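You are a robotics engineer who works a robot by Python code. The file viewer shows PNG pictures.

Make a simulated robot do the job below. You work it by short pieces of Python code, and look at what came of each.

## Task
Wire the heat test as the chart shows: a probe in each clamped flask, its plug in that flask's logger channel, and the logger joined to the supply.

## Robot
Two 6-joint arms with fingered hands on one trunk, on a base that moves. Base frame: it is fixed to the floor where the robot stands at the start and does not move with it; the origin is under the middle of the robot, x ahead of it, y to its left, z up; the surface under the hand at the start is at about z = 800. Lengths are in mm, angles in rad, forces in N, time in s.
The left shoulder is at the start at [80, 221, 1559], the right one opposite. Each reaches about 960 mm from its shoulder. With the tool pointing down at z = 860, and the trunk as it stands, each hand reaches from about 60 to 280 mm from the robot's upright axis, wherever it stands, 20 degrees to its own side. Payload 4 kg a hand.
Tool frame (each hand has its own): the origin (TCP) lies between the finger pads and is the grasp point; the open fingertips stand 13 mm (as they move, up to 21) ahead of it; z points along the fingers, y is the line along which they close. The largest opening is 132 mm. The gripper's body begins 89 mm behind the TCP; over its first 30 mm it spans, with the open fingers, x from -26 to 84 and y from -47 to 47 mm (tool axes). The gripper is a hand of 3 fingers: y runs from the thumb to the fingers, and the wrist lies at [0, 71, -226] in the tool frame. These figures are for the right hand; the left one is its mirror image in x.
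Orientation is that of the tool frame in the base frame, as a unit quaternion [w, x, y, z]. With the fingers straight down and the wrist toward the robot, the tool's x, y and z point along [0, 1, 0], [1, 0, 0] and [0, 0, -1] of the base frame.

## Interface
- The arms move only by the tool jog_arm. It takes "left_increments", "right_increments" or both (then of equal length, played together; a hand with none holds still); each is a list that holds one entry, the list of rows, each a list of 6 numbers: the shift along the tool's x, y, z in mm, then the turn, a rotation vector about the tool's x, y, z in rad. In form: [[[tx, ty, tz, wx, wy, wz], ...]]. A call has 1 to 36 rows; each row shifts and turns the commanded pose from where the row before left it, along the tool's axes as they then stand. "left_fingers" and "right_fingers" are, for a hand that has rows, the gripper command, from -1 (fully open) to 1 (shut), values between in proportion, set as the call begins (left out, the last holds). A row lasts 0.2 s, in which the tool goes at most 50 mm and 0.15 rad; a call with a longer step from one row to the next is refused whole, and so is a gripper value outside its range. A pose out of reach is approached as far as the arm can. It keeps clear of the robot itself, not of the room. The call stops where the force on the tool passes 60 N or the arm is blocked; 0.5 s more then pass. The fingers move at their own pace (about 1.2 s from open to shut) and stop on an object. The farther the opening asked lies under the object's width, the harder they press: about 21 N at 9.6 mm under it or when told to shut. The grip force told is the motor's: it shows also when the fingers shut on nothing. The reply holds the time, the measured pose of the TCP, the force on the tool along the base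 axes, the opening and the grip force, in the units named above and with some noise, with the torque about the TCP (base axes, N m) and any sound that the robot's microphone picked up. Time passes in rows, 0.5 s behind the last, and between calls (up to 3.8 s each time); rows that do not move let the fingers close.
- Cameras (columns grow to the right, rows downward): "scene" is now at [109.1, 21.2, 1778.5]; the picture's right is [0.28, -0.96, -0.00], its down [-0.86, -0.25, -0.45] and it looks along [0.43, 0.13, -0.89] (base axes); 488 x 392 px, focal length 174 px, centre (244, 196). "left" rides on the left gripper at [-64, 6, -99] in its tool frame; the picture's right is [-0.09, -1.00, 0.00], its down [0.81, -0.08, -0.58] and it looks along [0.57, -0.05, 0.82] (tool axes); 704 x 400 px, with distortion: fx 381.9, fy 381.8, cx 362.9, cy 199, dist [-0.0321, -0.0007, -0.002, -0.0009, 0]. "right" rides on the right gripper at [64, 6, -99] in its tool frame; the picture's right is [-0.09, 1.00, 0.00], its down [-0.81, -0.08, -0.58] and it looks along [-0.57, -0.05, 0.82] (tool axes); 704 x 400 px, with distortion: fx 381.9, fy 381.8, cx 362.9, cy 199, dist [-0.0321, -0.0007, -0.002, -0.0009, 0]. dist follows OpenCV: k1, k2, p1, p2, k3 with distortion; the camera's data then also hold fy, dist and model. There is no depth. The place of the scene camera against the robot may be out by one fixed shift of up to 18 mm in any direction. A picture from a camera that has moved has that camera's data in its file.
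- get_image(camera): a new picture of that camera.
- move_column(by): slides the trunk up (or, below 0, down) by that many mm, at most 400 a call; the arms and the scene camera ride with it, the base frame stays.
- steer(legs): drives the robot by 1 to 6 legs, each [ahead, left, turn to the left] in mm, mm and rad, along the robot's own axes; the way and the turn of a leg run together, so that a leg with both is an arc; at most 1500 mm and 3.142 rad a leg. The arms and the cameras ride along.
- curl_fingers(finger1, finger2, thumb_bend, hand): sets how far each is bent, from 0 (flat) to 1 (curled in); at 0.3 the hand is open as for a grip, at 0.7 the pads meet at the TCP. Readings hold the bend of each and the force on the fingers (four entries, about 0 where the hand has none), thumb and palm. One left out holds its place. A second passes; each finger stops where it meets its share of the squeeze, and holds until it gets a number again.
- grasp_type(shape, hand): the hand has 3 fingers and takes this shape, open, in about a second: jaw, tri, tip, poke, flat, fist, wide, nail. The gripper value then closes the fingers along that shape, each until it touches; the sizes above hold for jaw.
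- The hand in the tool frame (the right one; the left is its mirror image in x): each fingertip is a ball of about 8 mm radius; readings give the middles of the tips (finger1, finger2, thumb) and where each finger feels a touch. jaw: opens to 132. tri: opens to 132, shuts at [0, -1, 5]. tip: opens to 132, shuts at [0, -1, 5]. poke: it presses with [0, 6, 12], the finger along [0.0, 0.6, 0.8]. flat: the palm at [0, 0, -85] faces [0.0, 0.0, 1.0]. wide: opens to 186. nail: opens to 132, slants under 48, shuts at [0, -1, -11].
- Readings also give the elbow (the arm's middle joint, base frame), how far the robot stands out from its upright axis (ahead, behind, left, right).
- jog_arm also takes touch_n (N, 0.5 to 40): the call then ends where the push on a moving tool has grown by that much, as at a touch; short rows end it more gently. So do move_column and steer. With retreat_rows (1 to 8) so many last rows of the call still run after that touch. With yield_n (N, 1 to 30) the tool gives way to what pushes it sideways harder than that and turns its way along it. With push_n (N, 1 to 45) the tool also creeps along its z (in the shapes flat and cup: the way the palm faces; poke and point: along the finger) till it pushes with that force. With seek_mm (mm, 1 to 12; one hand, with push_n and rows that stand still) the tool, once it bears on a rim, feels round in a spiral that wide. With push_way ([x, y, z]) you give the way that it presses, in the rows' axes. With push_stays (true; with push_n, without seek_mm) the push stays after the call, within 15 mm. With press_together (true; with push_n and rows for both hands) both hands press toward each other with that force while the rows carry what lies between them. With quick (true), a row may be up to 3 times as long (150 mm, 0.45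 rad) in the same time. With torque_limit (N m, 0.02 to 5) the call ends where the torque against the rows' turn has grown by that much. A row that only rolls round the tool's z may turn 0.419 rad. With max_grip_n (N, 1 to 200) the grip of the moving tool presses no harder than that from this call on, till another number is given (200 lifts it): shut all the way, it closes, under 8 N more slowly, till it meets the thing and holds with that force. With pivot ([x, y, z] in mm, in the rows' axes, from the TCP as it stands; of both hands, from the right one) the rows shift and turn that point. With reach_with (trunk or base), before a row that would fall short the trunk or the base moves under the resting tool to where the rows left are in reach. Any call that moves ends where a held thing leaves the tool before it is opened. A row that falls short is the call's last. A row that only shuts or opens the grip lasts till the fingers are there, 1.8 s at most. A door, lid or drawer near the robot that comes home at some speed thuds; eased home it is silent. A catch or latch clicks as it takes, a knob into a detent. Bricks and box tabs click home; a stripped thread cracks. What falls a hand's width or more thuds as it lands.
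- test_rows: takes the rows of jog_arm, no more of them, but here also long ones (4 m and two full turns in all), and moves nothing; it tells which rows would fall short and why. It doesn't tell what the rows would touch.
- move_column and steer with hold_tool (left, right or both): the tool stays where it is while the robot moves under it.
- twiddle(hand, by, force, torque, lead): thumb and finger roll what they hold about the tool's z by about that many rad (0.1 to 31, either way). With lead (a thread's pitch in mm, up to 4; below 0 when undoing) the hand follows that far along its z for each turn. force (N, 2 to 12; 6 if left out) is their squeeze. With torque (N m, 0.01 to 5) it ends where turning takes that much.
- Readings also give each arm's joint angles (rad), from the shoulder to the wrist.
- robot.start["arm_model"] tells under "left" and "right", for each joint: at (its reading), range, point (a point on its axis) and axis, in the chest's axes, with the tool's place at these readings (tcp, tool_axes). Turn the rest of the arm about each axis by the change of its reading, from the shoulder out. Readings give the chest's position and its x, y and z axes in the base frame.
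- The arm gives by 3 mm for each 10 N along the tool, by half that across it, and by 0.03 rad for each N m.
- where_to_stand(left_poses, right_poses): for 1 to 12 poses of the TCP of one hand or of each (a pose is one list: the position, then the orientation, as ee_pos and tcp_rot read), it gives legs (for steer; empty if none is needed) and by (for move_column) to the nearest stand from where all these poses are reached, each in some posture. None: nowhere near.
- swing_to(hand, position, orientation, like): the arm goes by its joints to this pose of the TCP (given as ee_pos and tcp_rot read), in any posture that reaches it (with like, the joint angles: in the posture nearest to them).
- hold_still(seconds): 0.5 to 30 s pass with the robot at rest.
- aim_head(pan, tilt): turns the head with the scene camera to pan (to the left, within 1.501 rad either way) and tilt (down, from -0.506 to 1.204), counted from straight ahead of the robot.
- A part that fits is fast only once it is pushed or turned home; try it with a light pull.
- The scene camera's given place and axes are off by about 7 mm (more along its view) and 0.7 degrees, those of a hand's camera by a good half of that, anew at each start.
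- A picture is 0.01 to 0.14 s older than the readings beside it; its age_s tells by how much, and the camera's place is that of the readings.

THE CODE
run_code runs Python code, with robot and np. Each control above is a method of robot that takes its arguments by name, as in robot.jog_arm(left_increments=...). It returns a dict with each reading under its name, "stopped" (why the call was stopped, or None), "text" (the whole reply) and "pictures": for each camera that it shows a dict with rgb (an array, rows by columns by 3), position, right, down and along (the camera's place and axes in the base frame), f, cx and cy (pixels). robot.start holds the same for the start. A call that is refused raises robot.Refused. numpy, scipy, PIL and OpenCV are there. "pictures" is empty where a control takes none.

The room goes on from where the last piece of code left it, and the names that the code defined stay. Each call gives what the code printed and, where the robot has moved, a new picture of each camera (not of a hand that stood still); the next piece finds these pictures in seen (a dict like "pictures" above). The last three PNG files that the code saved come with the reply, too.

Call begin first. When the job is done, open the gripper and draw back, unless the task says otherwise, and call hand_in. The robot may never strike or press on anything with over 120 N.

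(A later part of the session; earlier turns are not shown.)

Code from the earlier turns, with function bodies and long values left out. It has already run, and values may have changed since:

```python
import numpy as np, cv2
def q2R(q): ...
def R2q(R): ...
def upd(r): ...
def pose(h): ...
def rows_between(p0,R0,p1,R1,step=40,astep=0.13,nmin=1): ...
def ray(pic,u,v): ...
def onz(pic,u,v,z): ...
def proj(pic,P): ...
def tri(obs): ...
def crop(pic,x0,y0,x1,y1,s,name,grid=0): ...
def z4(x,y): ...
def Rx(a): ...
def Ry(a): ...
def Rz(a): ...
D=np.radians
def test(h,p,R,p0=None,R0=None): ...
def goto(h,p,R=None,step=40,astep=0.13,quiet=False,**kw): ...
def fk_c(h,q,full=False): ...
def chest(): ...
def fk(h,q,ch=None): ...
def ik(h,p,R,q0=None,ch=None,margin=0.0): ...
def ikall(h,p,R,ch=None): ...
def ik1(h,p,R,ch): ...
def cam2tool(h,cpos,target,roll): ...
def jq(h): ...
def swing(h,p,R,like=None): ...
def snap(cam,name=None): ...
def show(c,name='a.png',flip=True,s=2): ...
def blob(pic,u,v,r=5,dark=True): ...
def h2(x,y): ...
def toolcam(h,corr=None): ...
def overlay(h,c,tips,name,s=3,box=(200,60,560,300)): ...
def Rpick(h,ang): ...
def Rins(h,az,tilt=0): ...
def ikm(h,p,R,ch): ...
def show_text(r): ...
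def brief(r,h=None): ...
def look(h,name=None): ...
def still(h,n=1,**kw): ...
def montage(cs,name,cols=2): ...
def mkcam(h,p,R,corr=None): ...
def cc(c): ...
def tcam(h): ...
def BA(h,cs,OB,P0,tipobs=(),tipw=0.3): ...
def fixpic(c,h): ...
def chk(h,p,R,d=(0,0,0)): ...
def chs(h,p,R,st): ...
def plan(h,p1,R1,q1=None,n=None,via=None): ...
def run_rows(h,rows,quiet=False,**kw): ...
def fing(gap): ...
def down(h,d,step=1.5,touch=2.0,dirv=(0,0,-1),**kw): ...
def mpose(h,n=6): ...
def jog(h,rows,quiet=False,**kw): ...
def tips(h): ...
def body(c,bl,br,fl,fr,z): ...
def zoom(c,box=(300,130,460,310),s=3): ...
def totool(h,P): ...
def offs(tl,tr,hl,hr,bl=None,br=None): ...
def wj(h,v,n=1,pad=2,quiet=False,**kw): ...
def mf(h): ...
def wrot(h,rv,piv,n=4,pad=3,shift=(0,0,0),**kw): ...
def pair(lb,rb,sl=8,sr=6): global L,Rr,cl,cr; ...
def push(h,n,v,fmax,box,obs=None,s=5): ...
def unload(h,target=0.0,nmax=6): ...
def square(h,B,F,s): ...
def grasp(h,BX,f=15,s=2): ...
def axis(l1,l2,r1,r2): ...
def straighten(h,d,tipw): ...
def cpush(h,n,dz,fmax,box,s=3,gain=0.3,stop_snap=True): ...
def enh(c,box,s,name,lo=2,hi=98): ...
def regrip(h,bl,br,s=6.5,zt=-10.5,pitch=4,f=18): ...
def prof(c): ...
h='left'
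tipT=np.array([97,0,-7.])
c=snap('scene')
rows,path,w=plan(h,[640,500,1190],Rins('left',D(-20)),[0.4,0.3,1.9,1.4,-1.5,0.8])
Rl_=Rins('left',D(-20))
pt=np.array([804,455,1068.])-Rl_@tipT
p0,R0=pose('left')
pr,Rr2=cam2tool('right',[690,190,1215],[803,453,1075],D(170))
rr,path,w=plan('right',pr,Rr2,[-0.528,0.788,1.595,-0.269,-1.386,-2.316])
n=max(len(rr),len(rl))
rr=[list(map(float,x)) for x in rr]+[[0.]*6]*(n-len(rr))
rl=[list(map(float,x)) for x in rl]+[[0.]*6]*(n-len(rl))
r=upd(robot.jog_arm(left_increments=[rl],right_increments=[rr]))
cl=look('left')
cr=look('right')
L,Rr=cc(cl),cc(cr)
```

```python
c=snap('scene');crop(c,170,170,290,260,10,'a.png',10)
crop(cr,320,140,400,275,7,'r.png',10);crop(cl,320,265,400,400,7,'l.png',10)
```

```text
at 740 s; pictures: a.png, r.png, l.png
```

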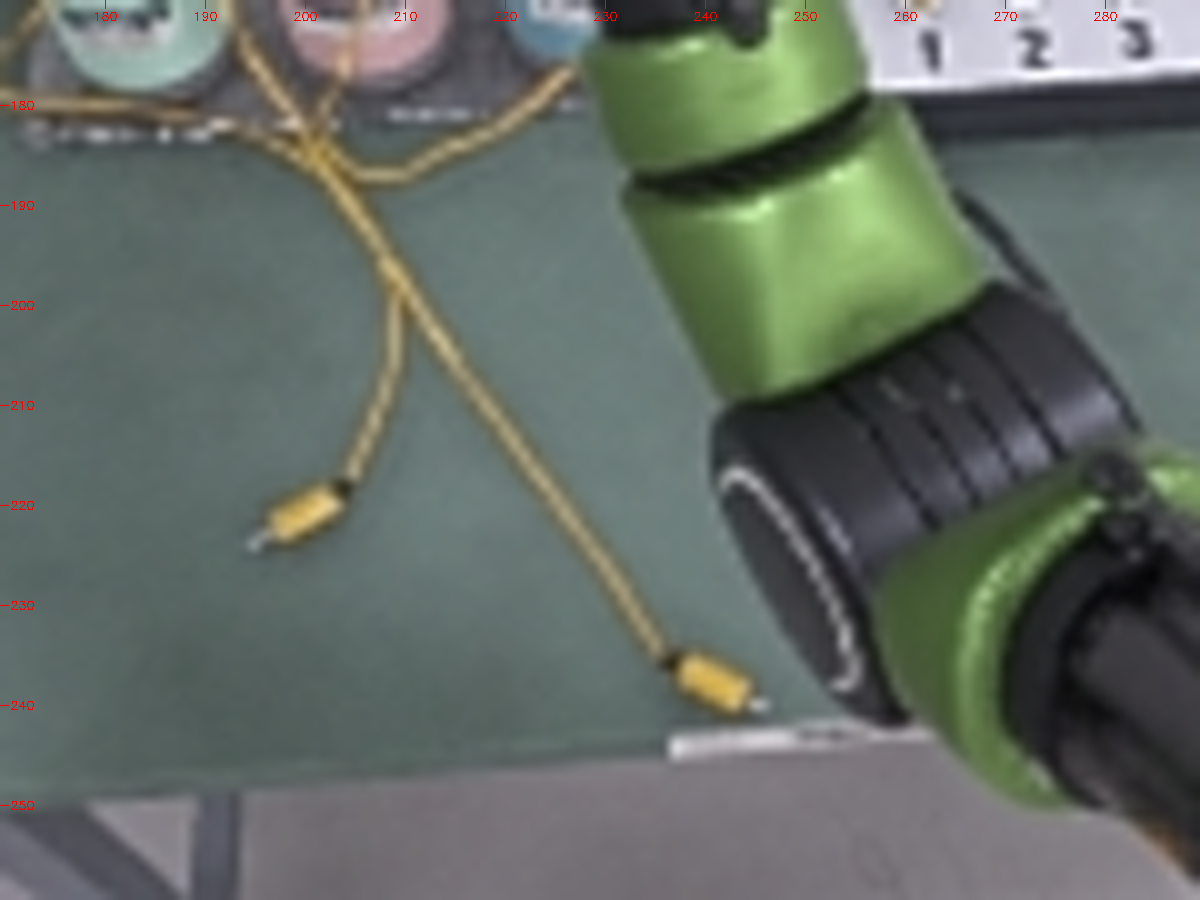

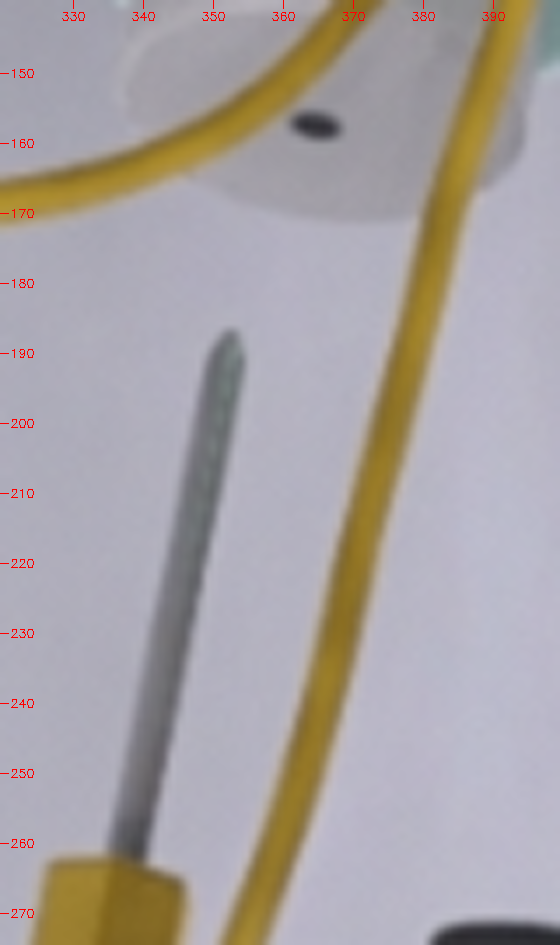

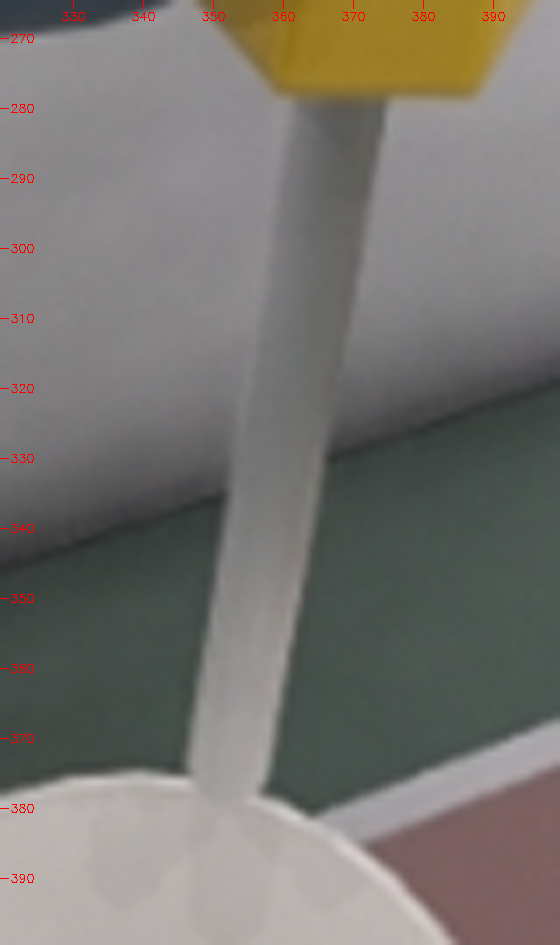

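```python
t,e=tri([(L,351.3,380),(Rr,352.7,186.5)]);hh=onz(Rr,*blob(cr,364.6,157.5,5),1037.3);print(t,e,hh)
d=axis((352.5,372),(368.3,280),(351.7,192),(337.5,261))
p,R=pose(h);tipT=R.T@(t-p);print(tipT)
wrot(h,np.cross(d,[0,0,-1.]),tipT,n=4,pad=2,shift=hh+[0,0,9]-t);tips(h)
pair((310,330,390,400),(335,140,395,200),8,10)
```

```text
[ 805.4  451.  1068.8] [2.0, 2.0] [ 803.307  456.032 1037.3  ]
axis [-0.007  0.027 -1.   ] tilt deg 1.6
[96.182 -1.702 -5.678]
tips [[-11.9, 11.4, -11.0], [12.0, 12.5, -10.7], [-0.4, -13.2, -13.0]] ff [3.8, 2.9, 0.0, 0.1, 6.3, 0.0] gap 9.4 gf 8.1 ['left_touch: [[-10.8, 6.8, -4.2], [15.0, 7.1, -4.3], [0.3, -6.4, -9.2]]']
at 743 s; pictures: scene, left, l.png, r.png
```

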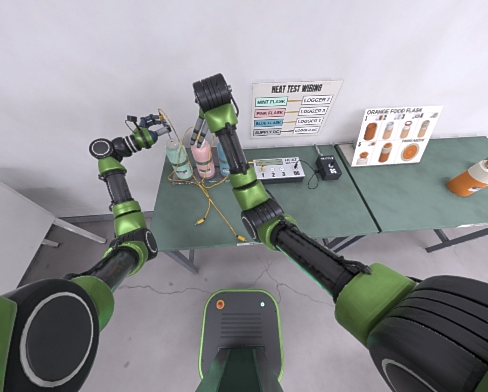

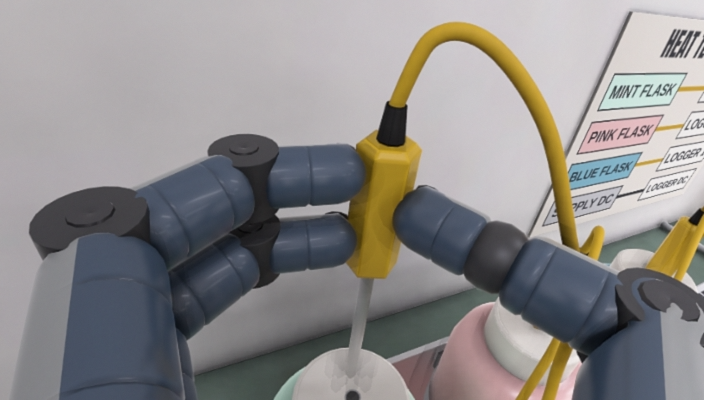

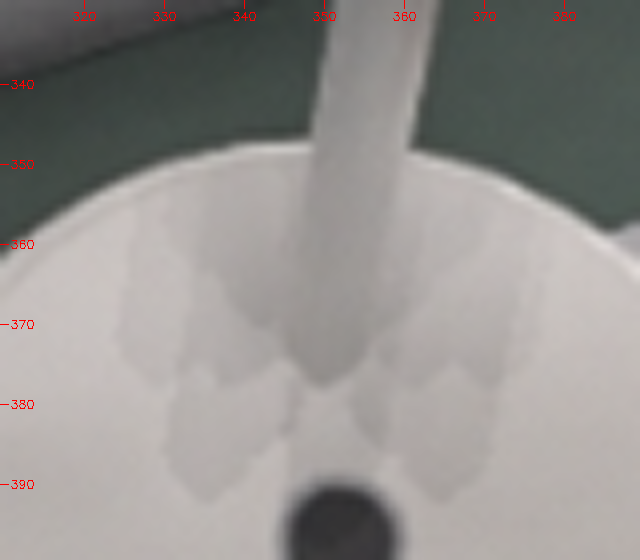

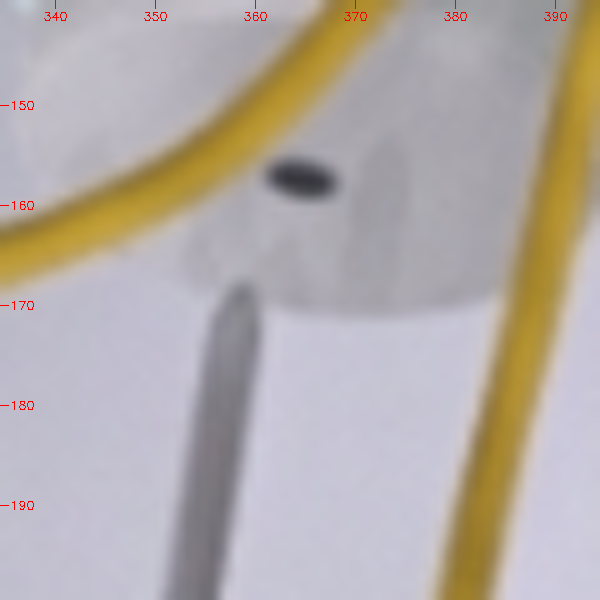

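```python
o=offs((349.8,377.5),(358.8,167.8),(352.3,396.2),blob(cr,364.6,157.4,5))
wj(h,[o[0],o[1],o[2]+3],2,pad=2,quiet=True,left_fingers=1,max_grip_n=6.5);tips(h)
pair((320,345,385,400),(340,140,390,190),10,10)
```

```text
tip [ 805.7  455.7 1047.5] [1.4, 1.4] hole [ 801.8  454.9 1037.7] [1.0, 1.0] hole-tip [-3.9 -0.8 -9.8]
tips [[-11.9, 11.4, -11.0], [12.0, 12.5, -10.7], [0.6, -14.0, -12.1]] ff [3.1, 2.6, 0.1, 0.0, 5.4, 0.1] gap 9.7 gf 7.0 ['left_touch: [[-10.6, 7.9, -4.1], [15.7, 7.2, -3.9], [-0.9, -8.0, -9.0]]']
at 743 s; pictures: scene, left, l.png, r.png
```

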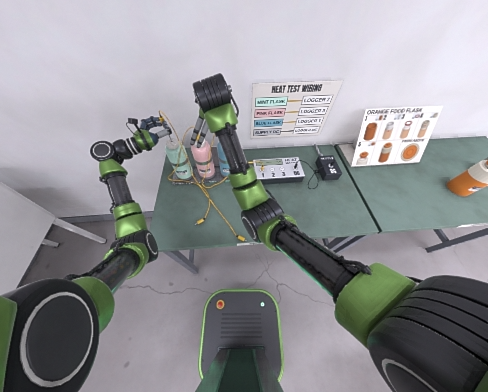

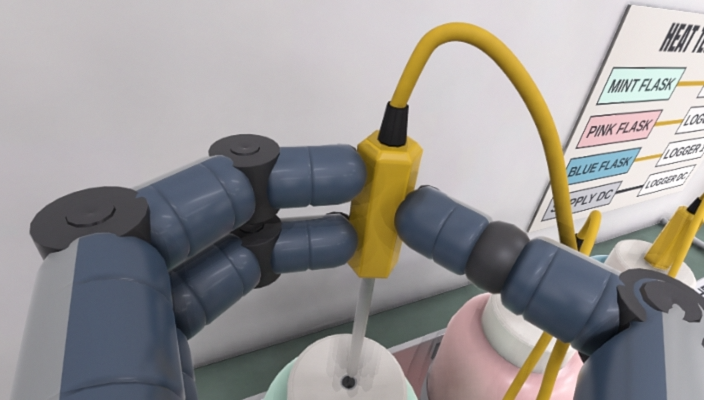

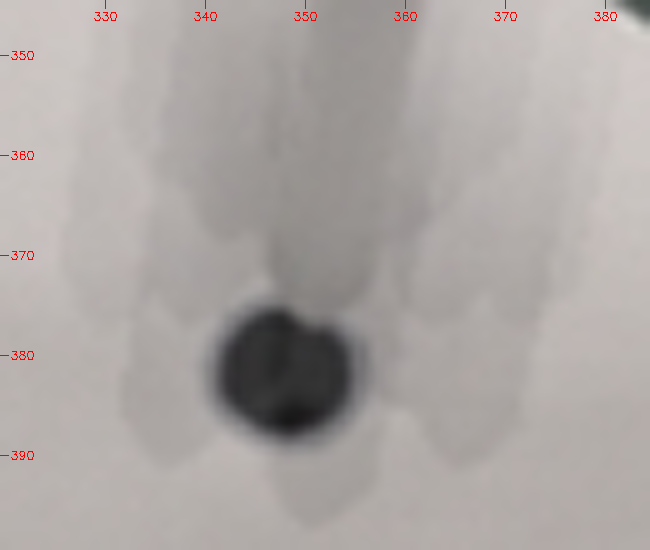

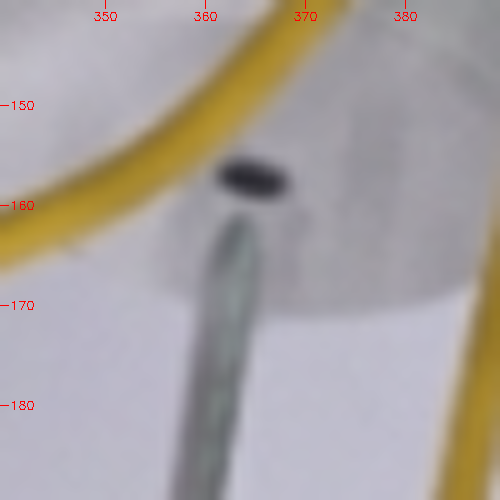

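```python
o=offs((351,377),(363.7,161),(348.1,381.7),(364.7,157.3))
wj(h,[o[0],o[1],0],1,pad=1,quiet=True)
r=down(h,12,step=1.5,touch=2);tips(h)
if not r['stopped']:
    r=down(h,23,step=2,touch=2);tips(h)
pair((310,90,440,380),(320,130,420,270),3,6)
```

```text
tip [ 801.3  454.4 1041.3] [1.9, 1.9] hole [ 801.5  455.2 1037. ] [1.6, 1.6] hole-tip [ 0.2  0.8 -4.3]
left pos [806.2, 456.9, 1125.4] q [0.7, 0.118, 0.692, -0.132] F [0.2, 0.3, 0.6] M [-0.01, 0.03, -0.01] gap 9.9 gf 6.6
tips [[-11.9, 11.4, -11.0], [12.0, 12.5, -10.7], [0.6, -14.0, -12.1]] ff [3.3, 2.5, 0.1, 0.1, 5.5, 0.0] gap 9.9 gf 6.6 ['left_touch: [[-12.1, 6.9, -3.8], [15.3, 6.4, -3.9], [0.1, -8.4, -8.7]]']
left pos [806.1, 457.1, 1103.7] q [0.699, 0.118, 0.693, -0.132] F [-0.8, -0.2, -0.8] M [-0.01, -0.03, -0.01] gap 10.0 gf 6.5
STOPPED stopped in row 12 (left hand): the force on the tool changed by as much as was asked; the commanded pose now lies on the row's line, as far along as the tool got
stopped in row 12 (left hand): the force on the tool changed by as much as was asked; the commanded pose now lies on the row's line, as far along as the tool got
tips [[-11.9, 11.4, -11.0], [12.0, 12.5, -10.7], [0.6, -14.0, -12.1]] ff [2.9, 2.7, 0.0, 0.0, 5.6, 0.0] gap 10.0 gf 6.5 ['left_touch: [[-13.0, 6.7, -3.6], [13.1, 6.8, -4.9], [-0.4, -7.6, -9.6]]']
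at 749 s; pictures: scene, left, l.png, r.png
```

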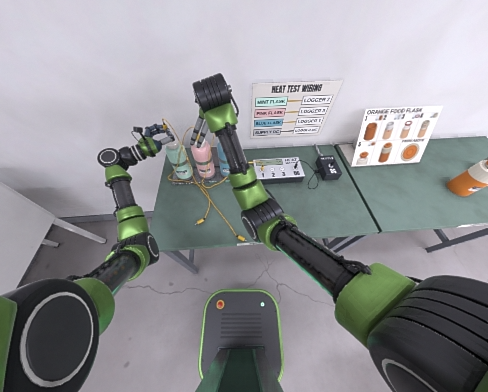

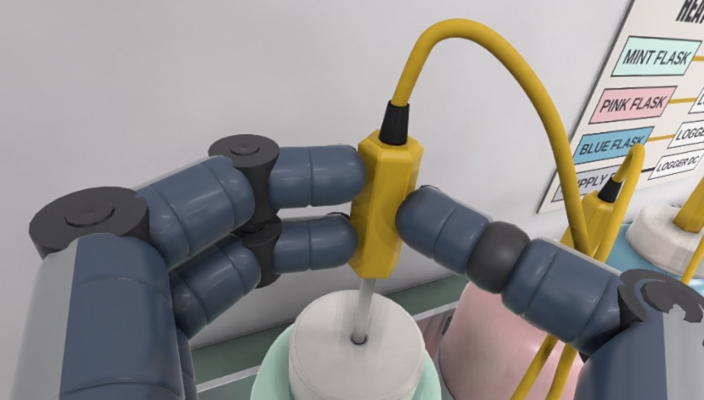

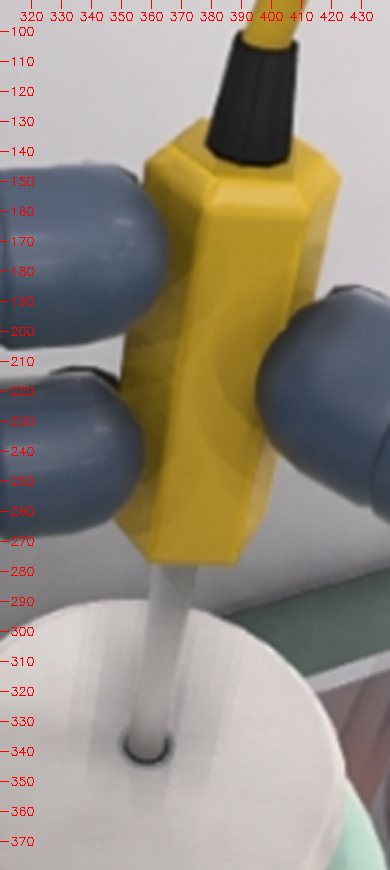

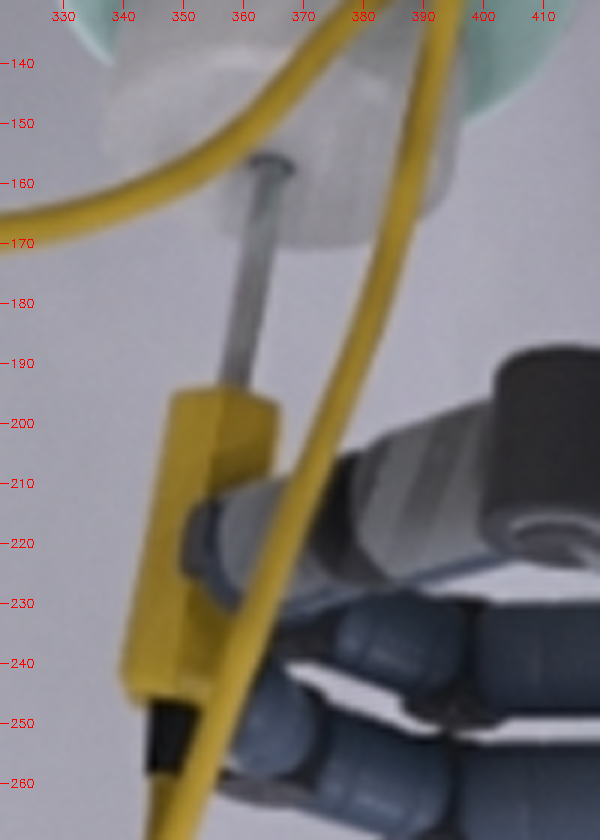

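```python
jog(h,[[0]*6]*4,left_fingers=fing(26),max_grip_n=200);tips(h)
pair((340,80,450,290),(320,180,390,280),5,8)
```

```text
left pos [805.2, 458.8, 1104.9] q [0.7, 0.118, 0.692, -0.132] F [0.2, 0.3, 0.3] M [-0.04, 0.01, 0.01] gap 25.8 gf 0.0
tips [[-11.5, 20.1, -10.9], [11.7, 21.7, -10.9], [0.2, -22.0, -12.0]] ff [0.0, 0.0, 0.1, 0.0, 0.0, 0.0] gap 25.8 gf 0.0 []
at 751 s; pictures: scene, left, l.png, r.png
```

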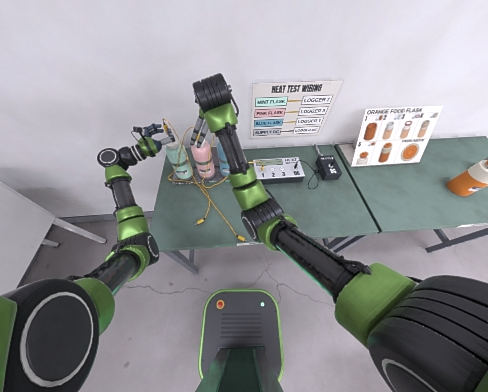

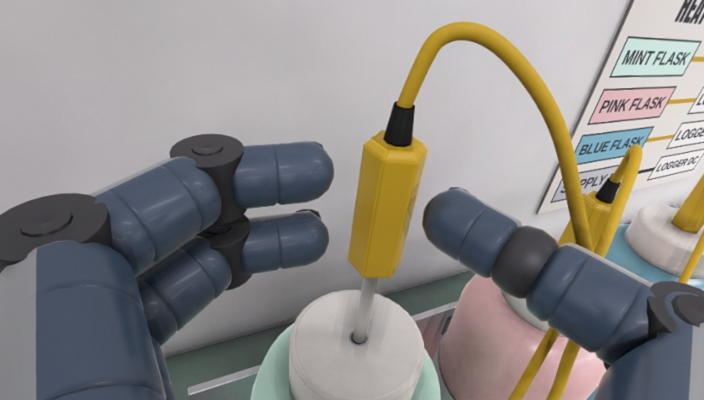

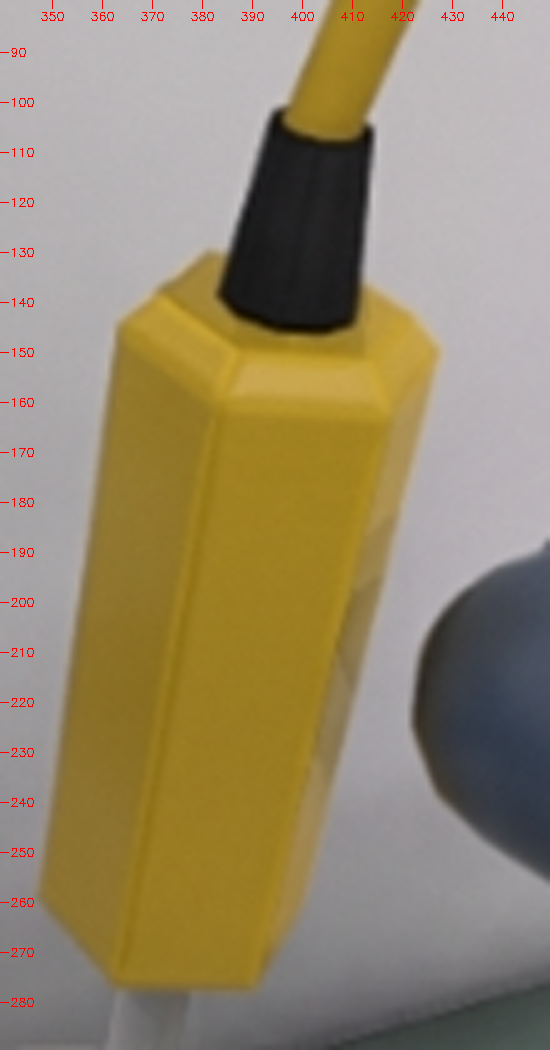

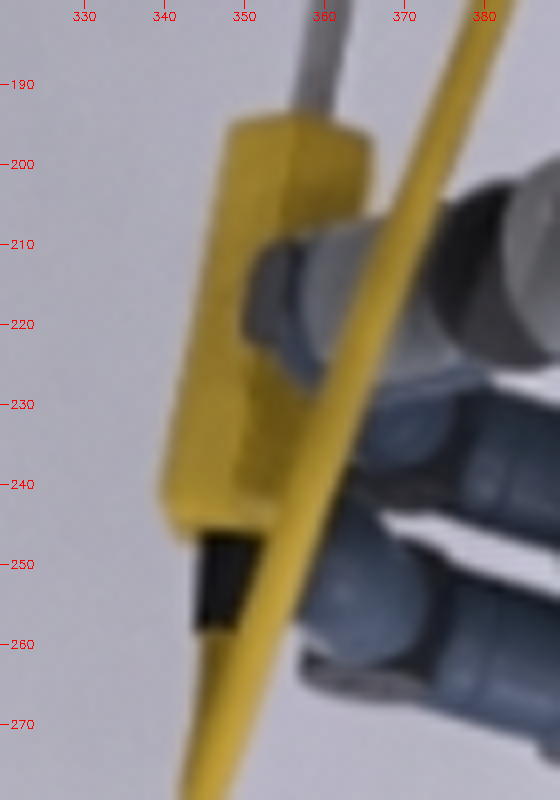

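```python
b,e=tri([(L,404,103.7),(Rr,347.3,258.3)]);print(b,e,cl['R'].T@(b-[0,0,11.8]-cl['p']))
T=tcam(h)
for z in (-7,-5,-3):
    a_,b_=onz(T,363,144.5,z),onz(T,427.5,149.5,z);print(z,(a_+b_)/2,np.linalg.norm(a_-b_))
regrip(h,(404,103.7),(347.3,258.3),s=8,pitch=3,f=19)
pair((330,110,450,370),(320,130,420,280),3,5)
```

```text
[ 801.6  453.5 1131.6] [1.1, 1.1] [-17.406  -3.794  -2.53 ]
-7 [-17.908  -3.211  -7.   ] 16.97496899907878
-5 [-16.896  -3.493  -5.   ] 17.35510822054175
-3 [-15.884  -3.774  -3.   ] 17.735247442004734
boot top [ 801.6  453.5 1131.6] [1.1, 1.1] back edge in tool [-17.406  -3.794  -2.53 ]
shift [ 5.949 -6.432  9.592]
left pos [811.6, 451.4, 1112.4] q [0.682, 0.12, 0.71, -0.13] F [1.1, 1.2, 2.2] M [0.05, -0.02, 0.0] gap 13.1 gf 19.1
tips [[-12.1, 14.6, -11.7], [11.9, 14.9, -10.6], [0.3, -14.0, -13.7]] ff [7.3, 8.1, 0.0, 0.1, 13.7, 0.0] gap 13.1 gf 19.1 ['left_touch: [[-9.3, 8.6, -12.8], [11.8, 9.8, -12.5], [-0.2, -7.8, -12.1]]']
[0.51 1.02 0.47]
at 755 s; pictures: scene, left, l.png, r.png
```

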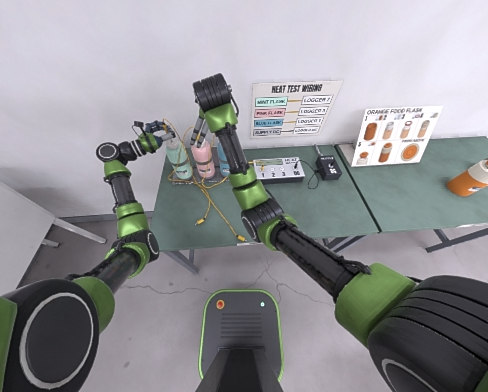

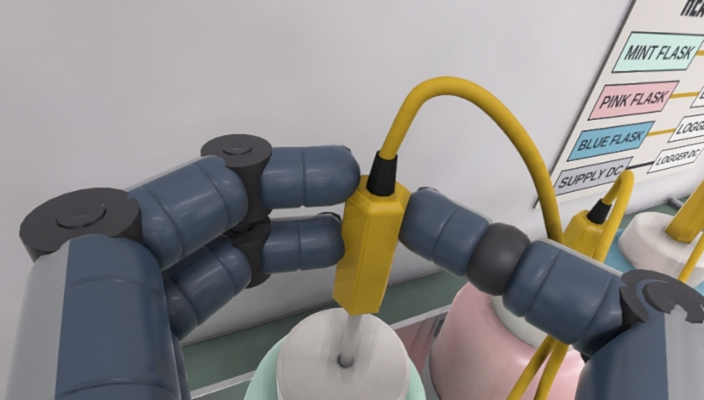

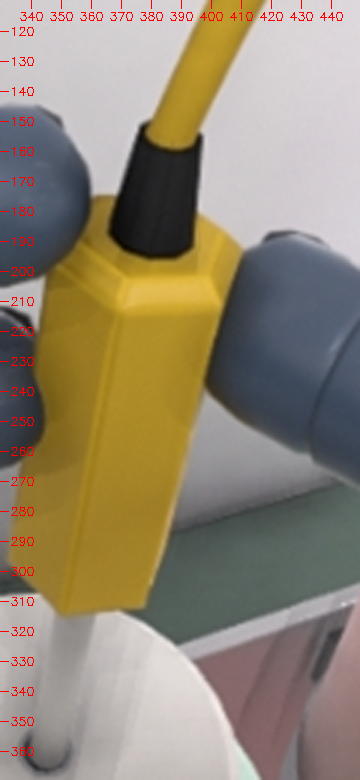

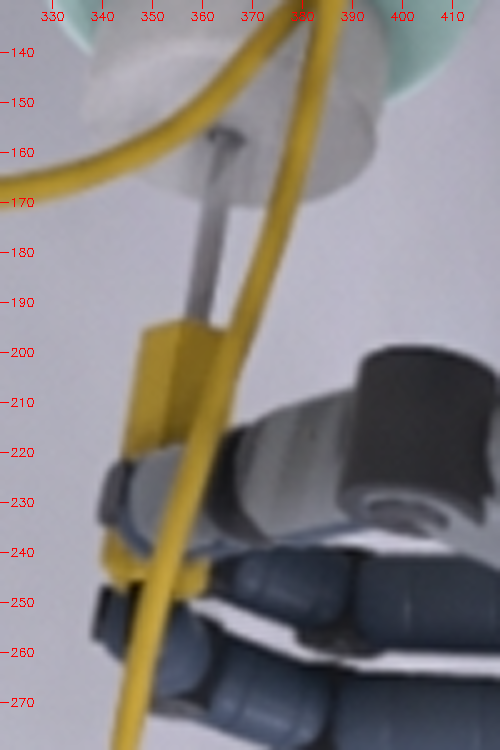

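```python
cpush(h,9,4.2,13,(325,125,425,280),s=3)
```

```text
[811.0, 451.3, 1111.3] [0.58 1.17 4.66] [0.08, 0.05, 0.02] [7.6, 7.9, 0.1, 0.1, 14.0, 0.0] None
[812.5, 450.7, 1106.7] [0.72 1.12 3.69] [0.07, 0.01, 0.0] [7.3, 8.4, 0.0, 0.1, 14.1, 0.0] None
[812.5, 451.4, 1104.9] [0.7  1.05 8.06] [0.09, 0.05, -0.02] [7.8, 8.2, 0.0, 0.0, 14.5, 0.1] None
[812.9, 451.4, 1099.2] [0.49 0.53 8.57] [0.05, 0.09, -0.01] [7.6, 8.4, 0.0, 0.0, 14.6, 0.0] None
[812.4, 452.3, 1095.1] [0.29 0.66 8.14] [0.04, 0.05, -0.02] [7.7, 8.3, 0.0, 0.1, 14.7, 0.1] None
[813.3, 452.0, 1091.6] [0.2  0.7  8.11] [0.03, 0.05, -0.02] [7.4, 8.8, 0.0, 0.1, 14.6, 0.0] None
[811.1, 451.5, 1086.6] [1.46 1.46 8.76] [0.08, 0.05, -0.01] [7.5, 8.6, 0.0, 0.0, 13.6, 0.1] None
[811.9, 452.7, 1082.1] [0.52 0.68 8.23] [0.06, 0.04, -0.02] [7.6, 8.6, 0.1, 0.0, 14.5, 0.0] None
[812.1, 452.5, 1078.8] [0.85 0.27 8.37] [0.04, 0.09, 0.01] [7.5, 8.3, 0.0, 0.1, 15.0, 0.0] None
tips [[-11.9, 12.6, -11.4], [12.1, 14.1, -11.8], [0.3, -13.5, -13.1]] ff [7.5, 8.3, 0.0, 0.1, 15.0, 0.0] gap 12.4 gf 19.7 ['left_touch: [[-10.3, 7.8, -12.8], [12.3, 8.5, -12.8], [-0.3, -7.2, -11.2]]']
at 765 s; pictures: scene, left, a.png
```

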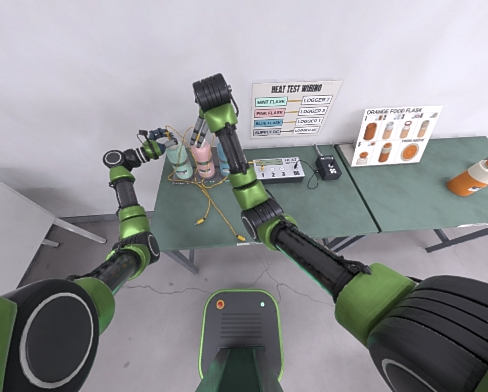

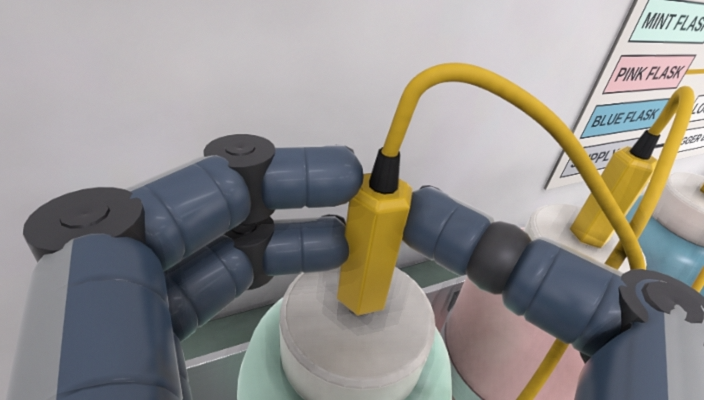

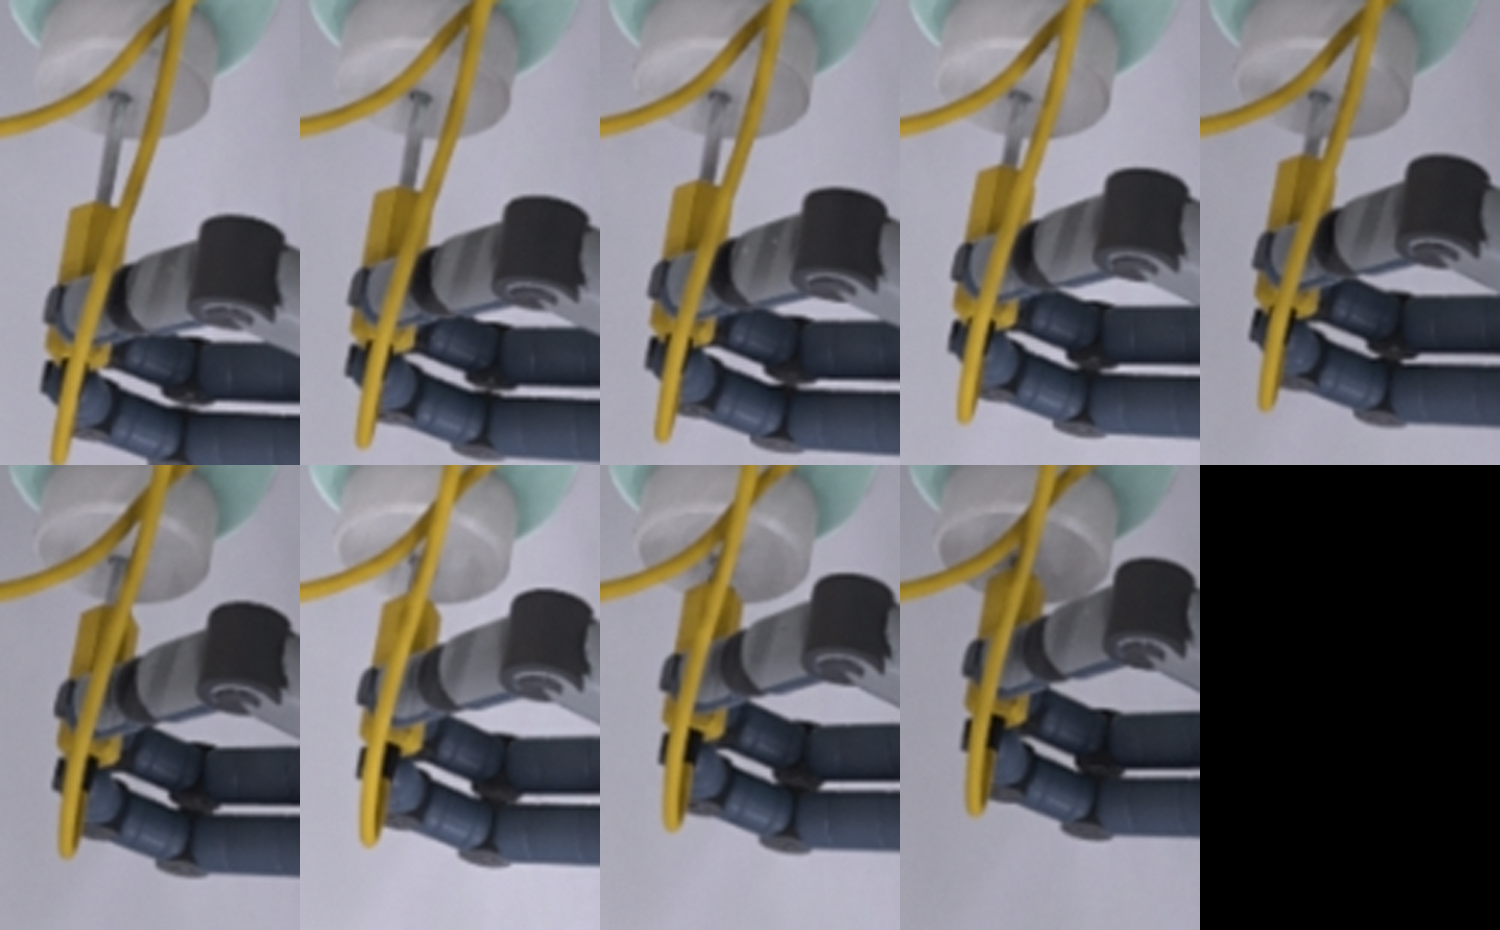

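```python
cpush(h,9,1.8,14,(335,125,415,230),s=4,stop_snap=False)
```

```text
[812.3, 452.4, 1077.5] [0.13 0.09 7.9 ] [0.06, 0.06, -0.02] [7.6, 8.2, 0.0, 0.1, 14.8, 0.1] None
[812.4, 451.9, 1075.5] [0.28 0.17 7.79] [0.06, 0.07, 0.02] [7.6, 8.6, 0.0, 0.1, 15.4, 0.0] None
[812.4, 451.9, 1072.1] [0.64 0.27 7.81] [0.07, 0.06, -0.03] [7.5, 8.6, 0.0, 0.0, 15.4, 0.1] None
[812.9, 452.5, 1071.1] [ 0.39 -0.07  7.76] [0.02, 0.06, -0.04] [7.6, 8.2, 0.0, 0.0, 15.3, 0.1] None
heard: snap
[812.8, 452.2, 1070.6] [0.4  0.43 9.7 ] [0.08, 0.1, -0.02] [8.0, 7.3, 0.0, 0.1, 14.8, 0.0] None
[812.2, 452.1, 1069.4] [ 0.41  0.48 12.29] [0.07, 0.11, -0.01] [8.2, 7.6, 0.0, 0.0, 14.7, 0.0] None
[812.7, 452.1, 1069.1] [ 0.4   0.59 13.37] [0.09, 0.17, -0.01] [7.9, 8.0, 0.1, 0.0, 15.0, 0.0] None
[812.1, 452.9, 1068.8] [ 0.64 -1.17 14.85] [0.07, 0.15, 0.0] [7.6, 7.7, 0.0, 0.0, 15.7, 0.0] None
tips [[-12.5, 14.1, -11.2], [12.4, 13.8, -10.6], [0.4, -12.5, -14.0]] ff [7.6, 7.7, 0.0, 0.0, 15.7, 0.0] gap 12.7 gf 18.8 ['left_touch: [[-11.6, 7.4, -12.1], [10.7, 9.3, -12.9], [0.4, -7.0, -12.4]]']
at 774 s; pictures: scene, left, a.png
```

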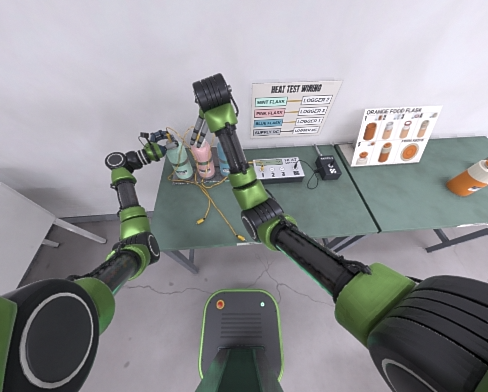

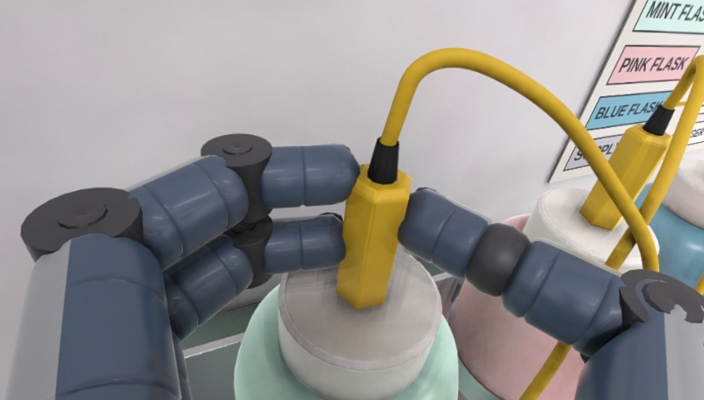

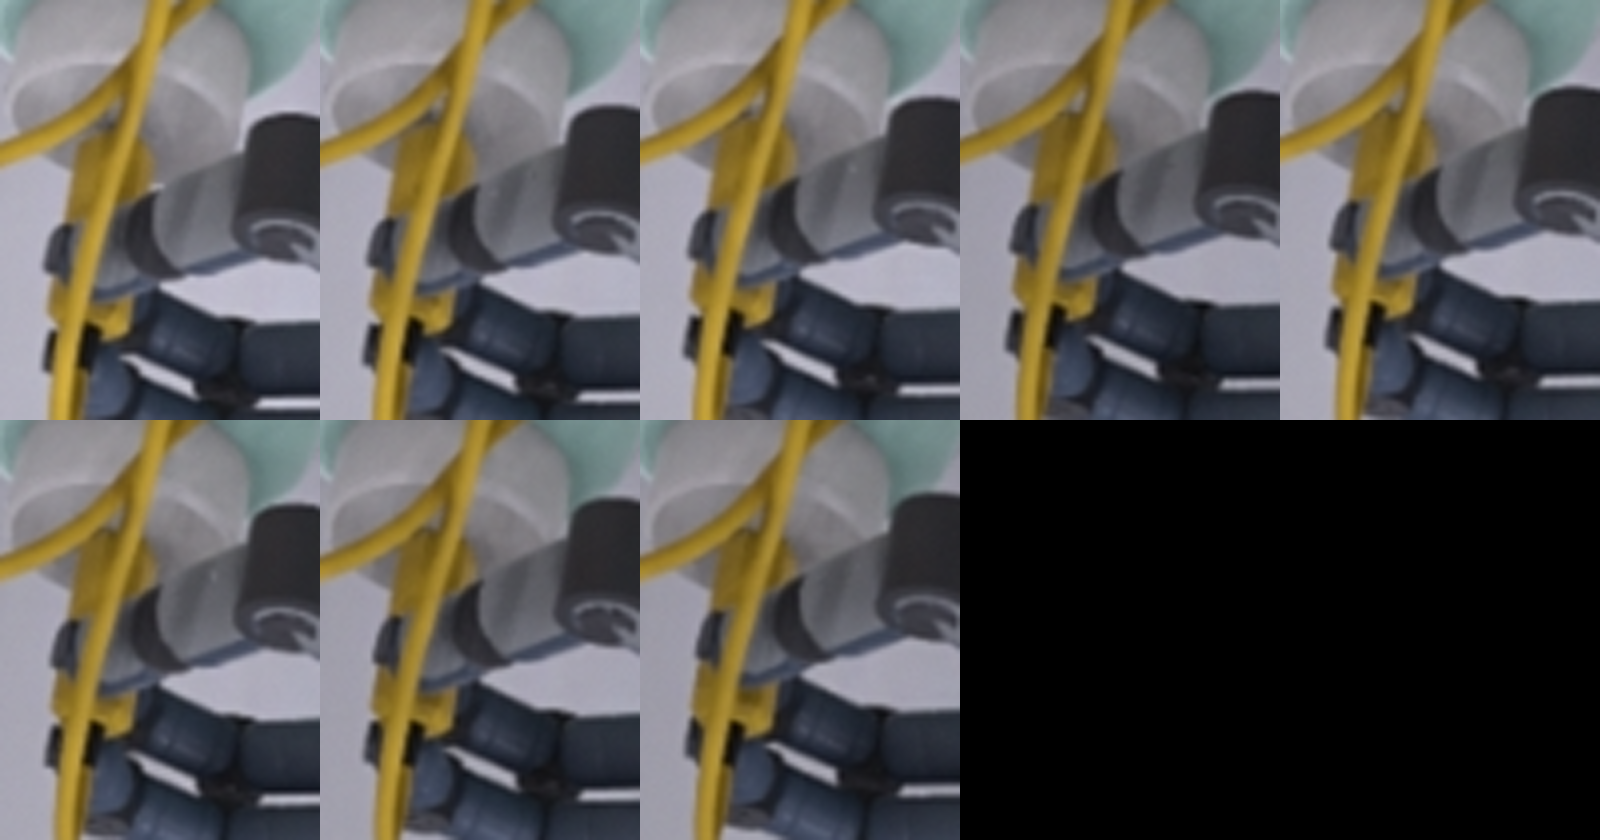

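```python
unload(h,2.0)
jog(h,[[0]*6]*4,left_fingers=fing(30),max_grip_n=200);tips(h)
jog(h,[[0,0,-10,0,0,0]]*4+[[0,0,-20,0,0,0]]*3+[[0]*6]*2)
show(look('left'),'l.png',False);show(look('right'),'r.png')
```

```text
[812.1, 452.8, 1069.3] [ 0.46 -0.38  8.07]
[812.8, 452.2, 1068.3] [0.11 0.11 1.82]
left pos [812.9, 452.3, 1068.1] q [0.682, 0.12, 0.71, -0.131] F [0.3, -0.3, 0.4] M [0.02, -0.01, 0.01] gap 30.1 gf 0.0
tips [[-11.8, 23.1, -10.8], [12.4, 23.5, -11.2], [-0.4, -23.1, -11.3]] ff [0.1, 0.0, 0.0, 0.1, 0.1, 0.0] gap 30.1 gf 0.0 []
left pos [718.4, 487.5, 1071.0] q [0.682, 0.119, 0.71, -0.129] F [-0.4, -1.3, 0.4] M [-0.02, -0.03, 0.02] gap 30.1 gf 0.0
at 780 s; pictures: scene, left, l.png, r.png
```

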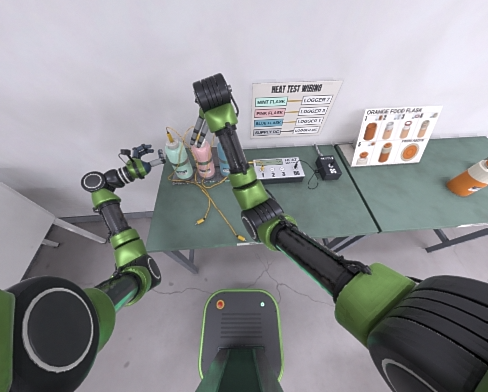

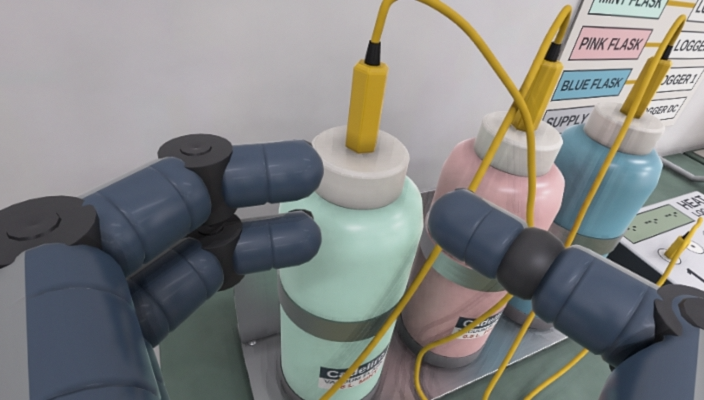

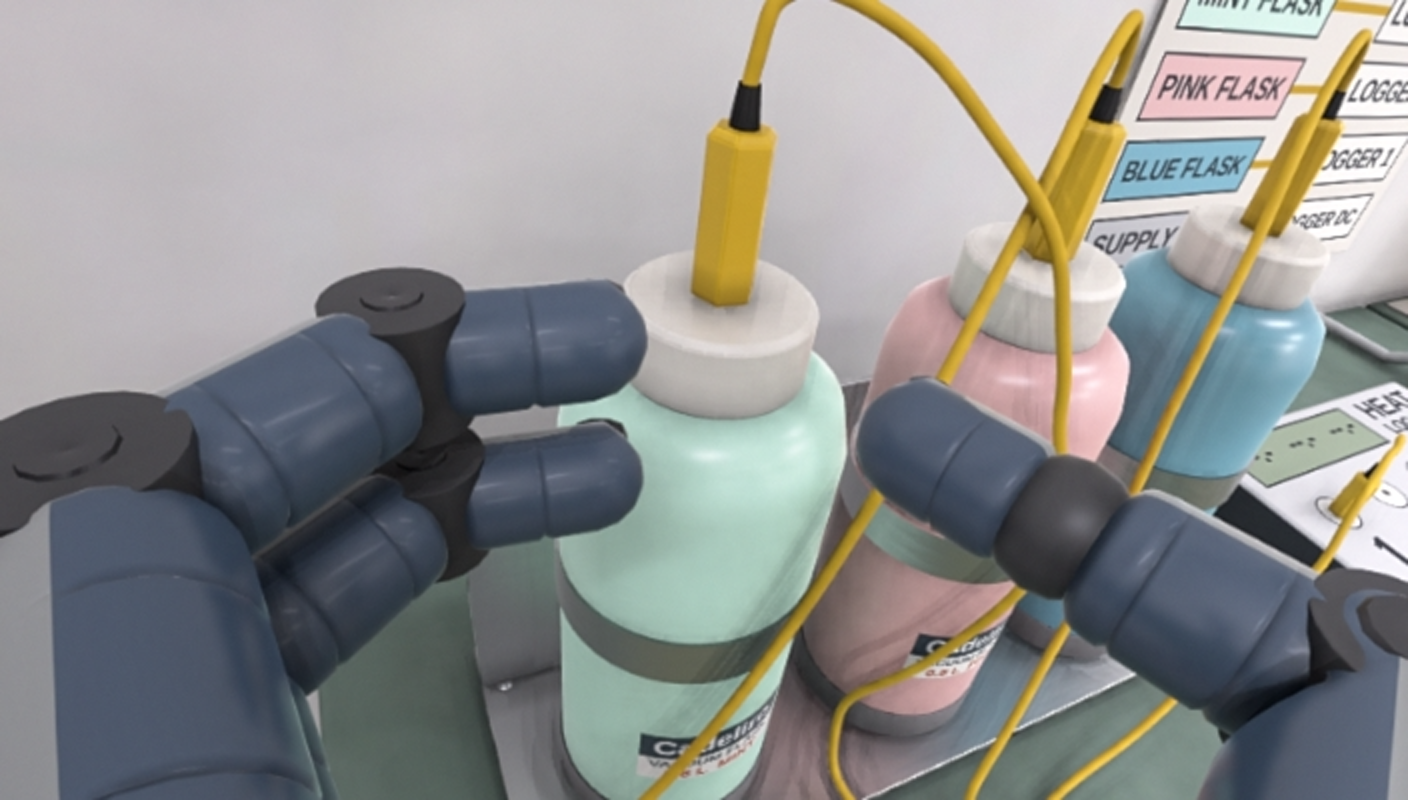

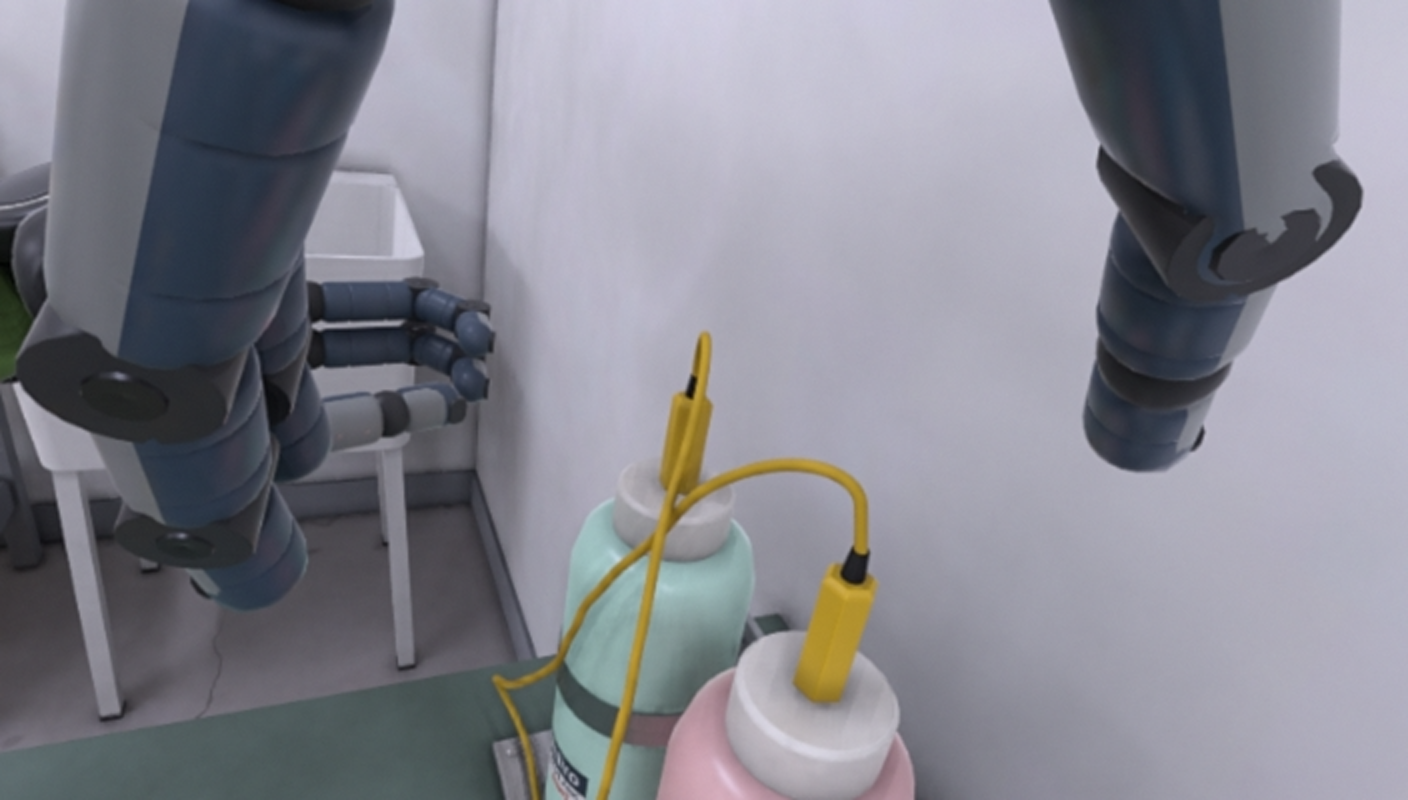

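```python
goto('right',[660,200,1190],step=30,quiet=True)
pr,Rr2=cam2tool('right',[600,-230,1200],[720,20,1000],D(190))
rows,path,w=plan('right',pr,Rr2,[-0.2,0.3,1.9,0.28,-1.24,-2.69]);print(pr,len(rows),w)
run_rows('right',rows)
goto('left',[600,520,1100],step=30)
c=snap('scene','sB2');crop(c,150,110,310,260,8,'a.png',10)
show(look('right'),'r.png')
```

```text
[ 640.356 -145.36  1127.345] 11 0.005657750966923898
right pos [642.4, -144.9, 1126.0] q [0.112, -0.509, 0.843, 0.134] F [0.0, -0.6, 0.1] M [0.0, -0.01, -0.04] gap 131.0 gf 0.0
[ 0.258  0.665  0.     1.969  0.15  -1.981 -2.697]
left pos [598.8, 521.3, 1099.6] q [0.682, 0.121, 0.71, -0.13] F [-0.5, -1.0, 0.2] M [0.01, 0.02, 0.02] gap 30.1 gf 0.0
at 787 s; pictures: scene, right, left, a.png, r.png
```

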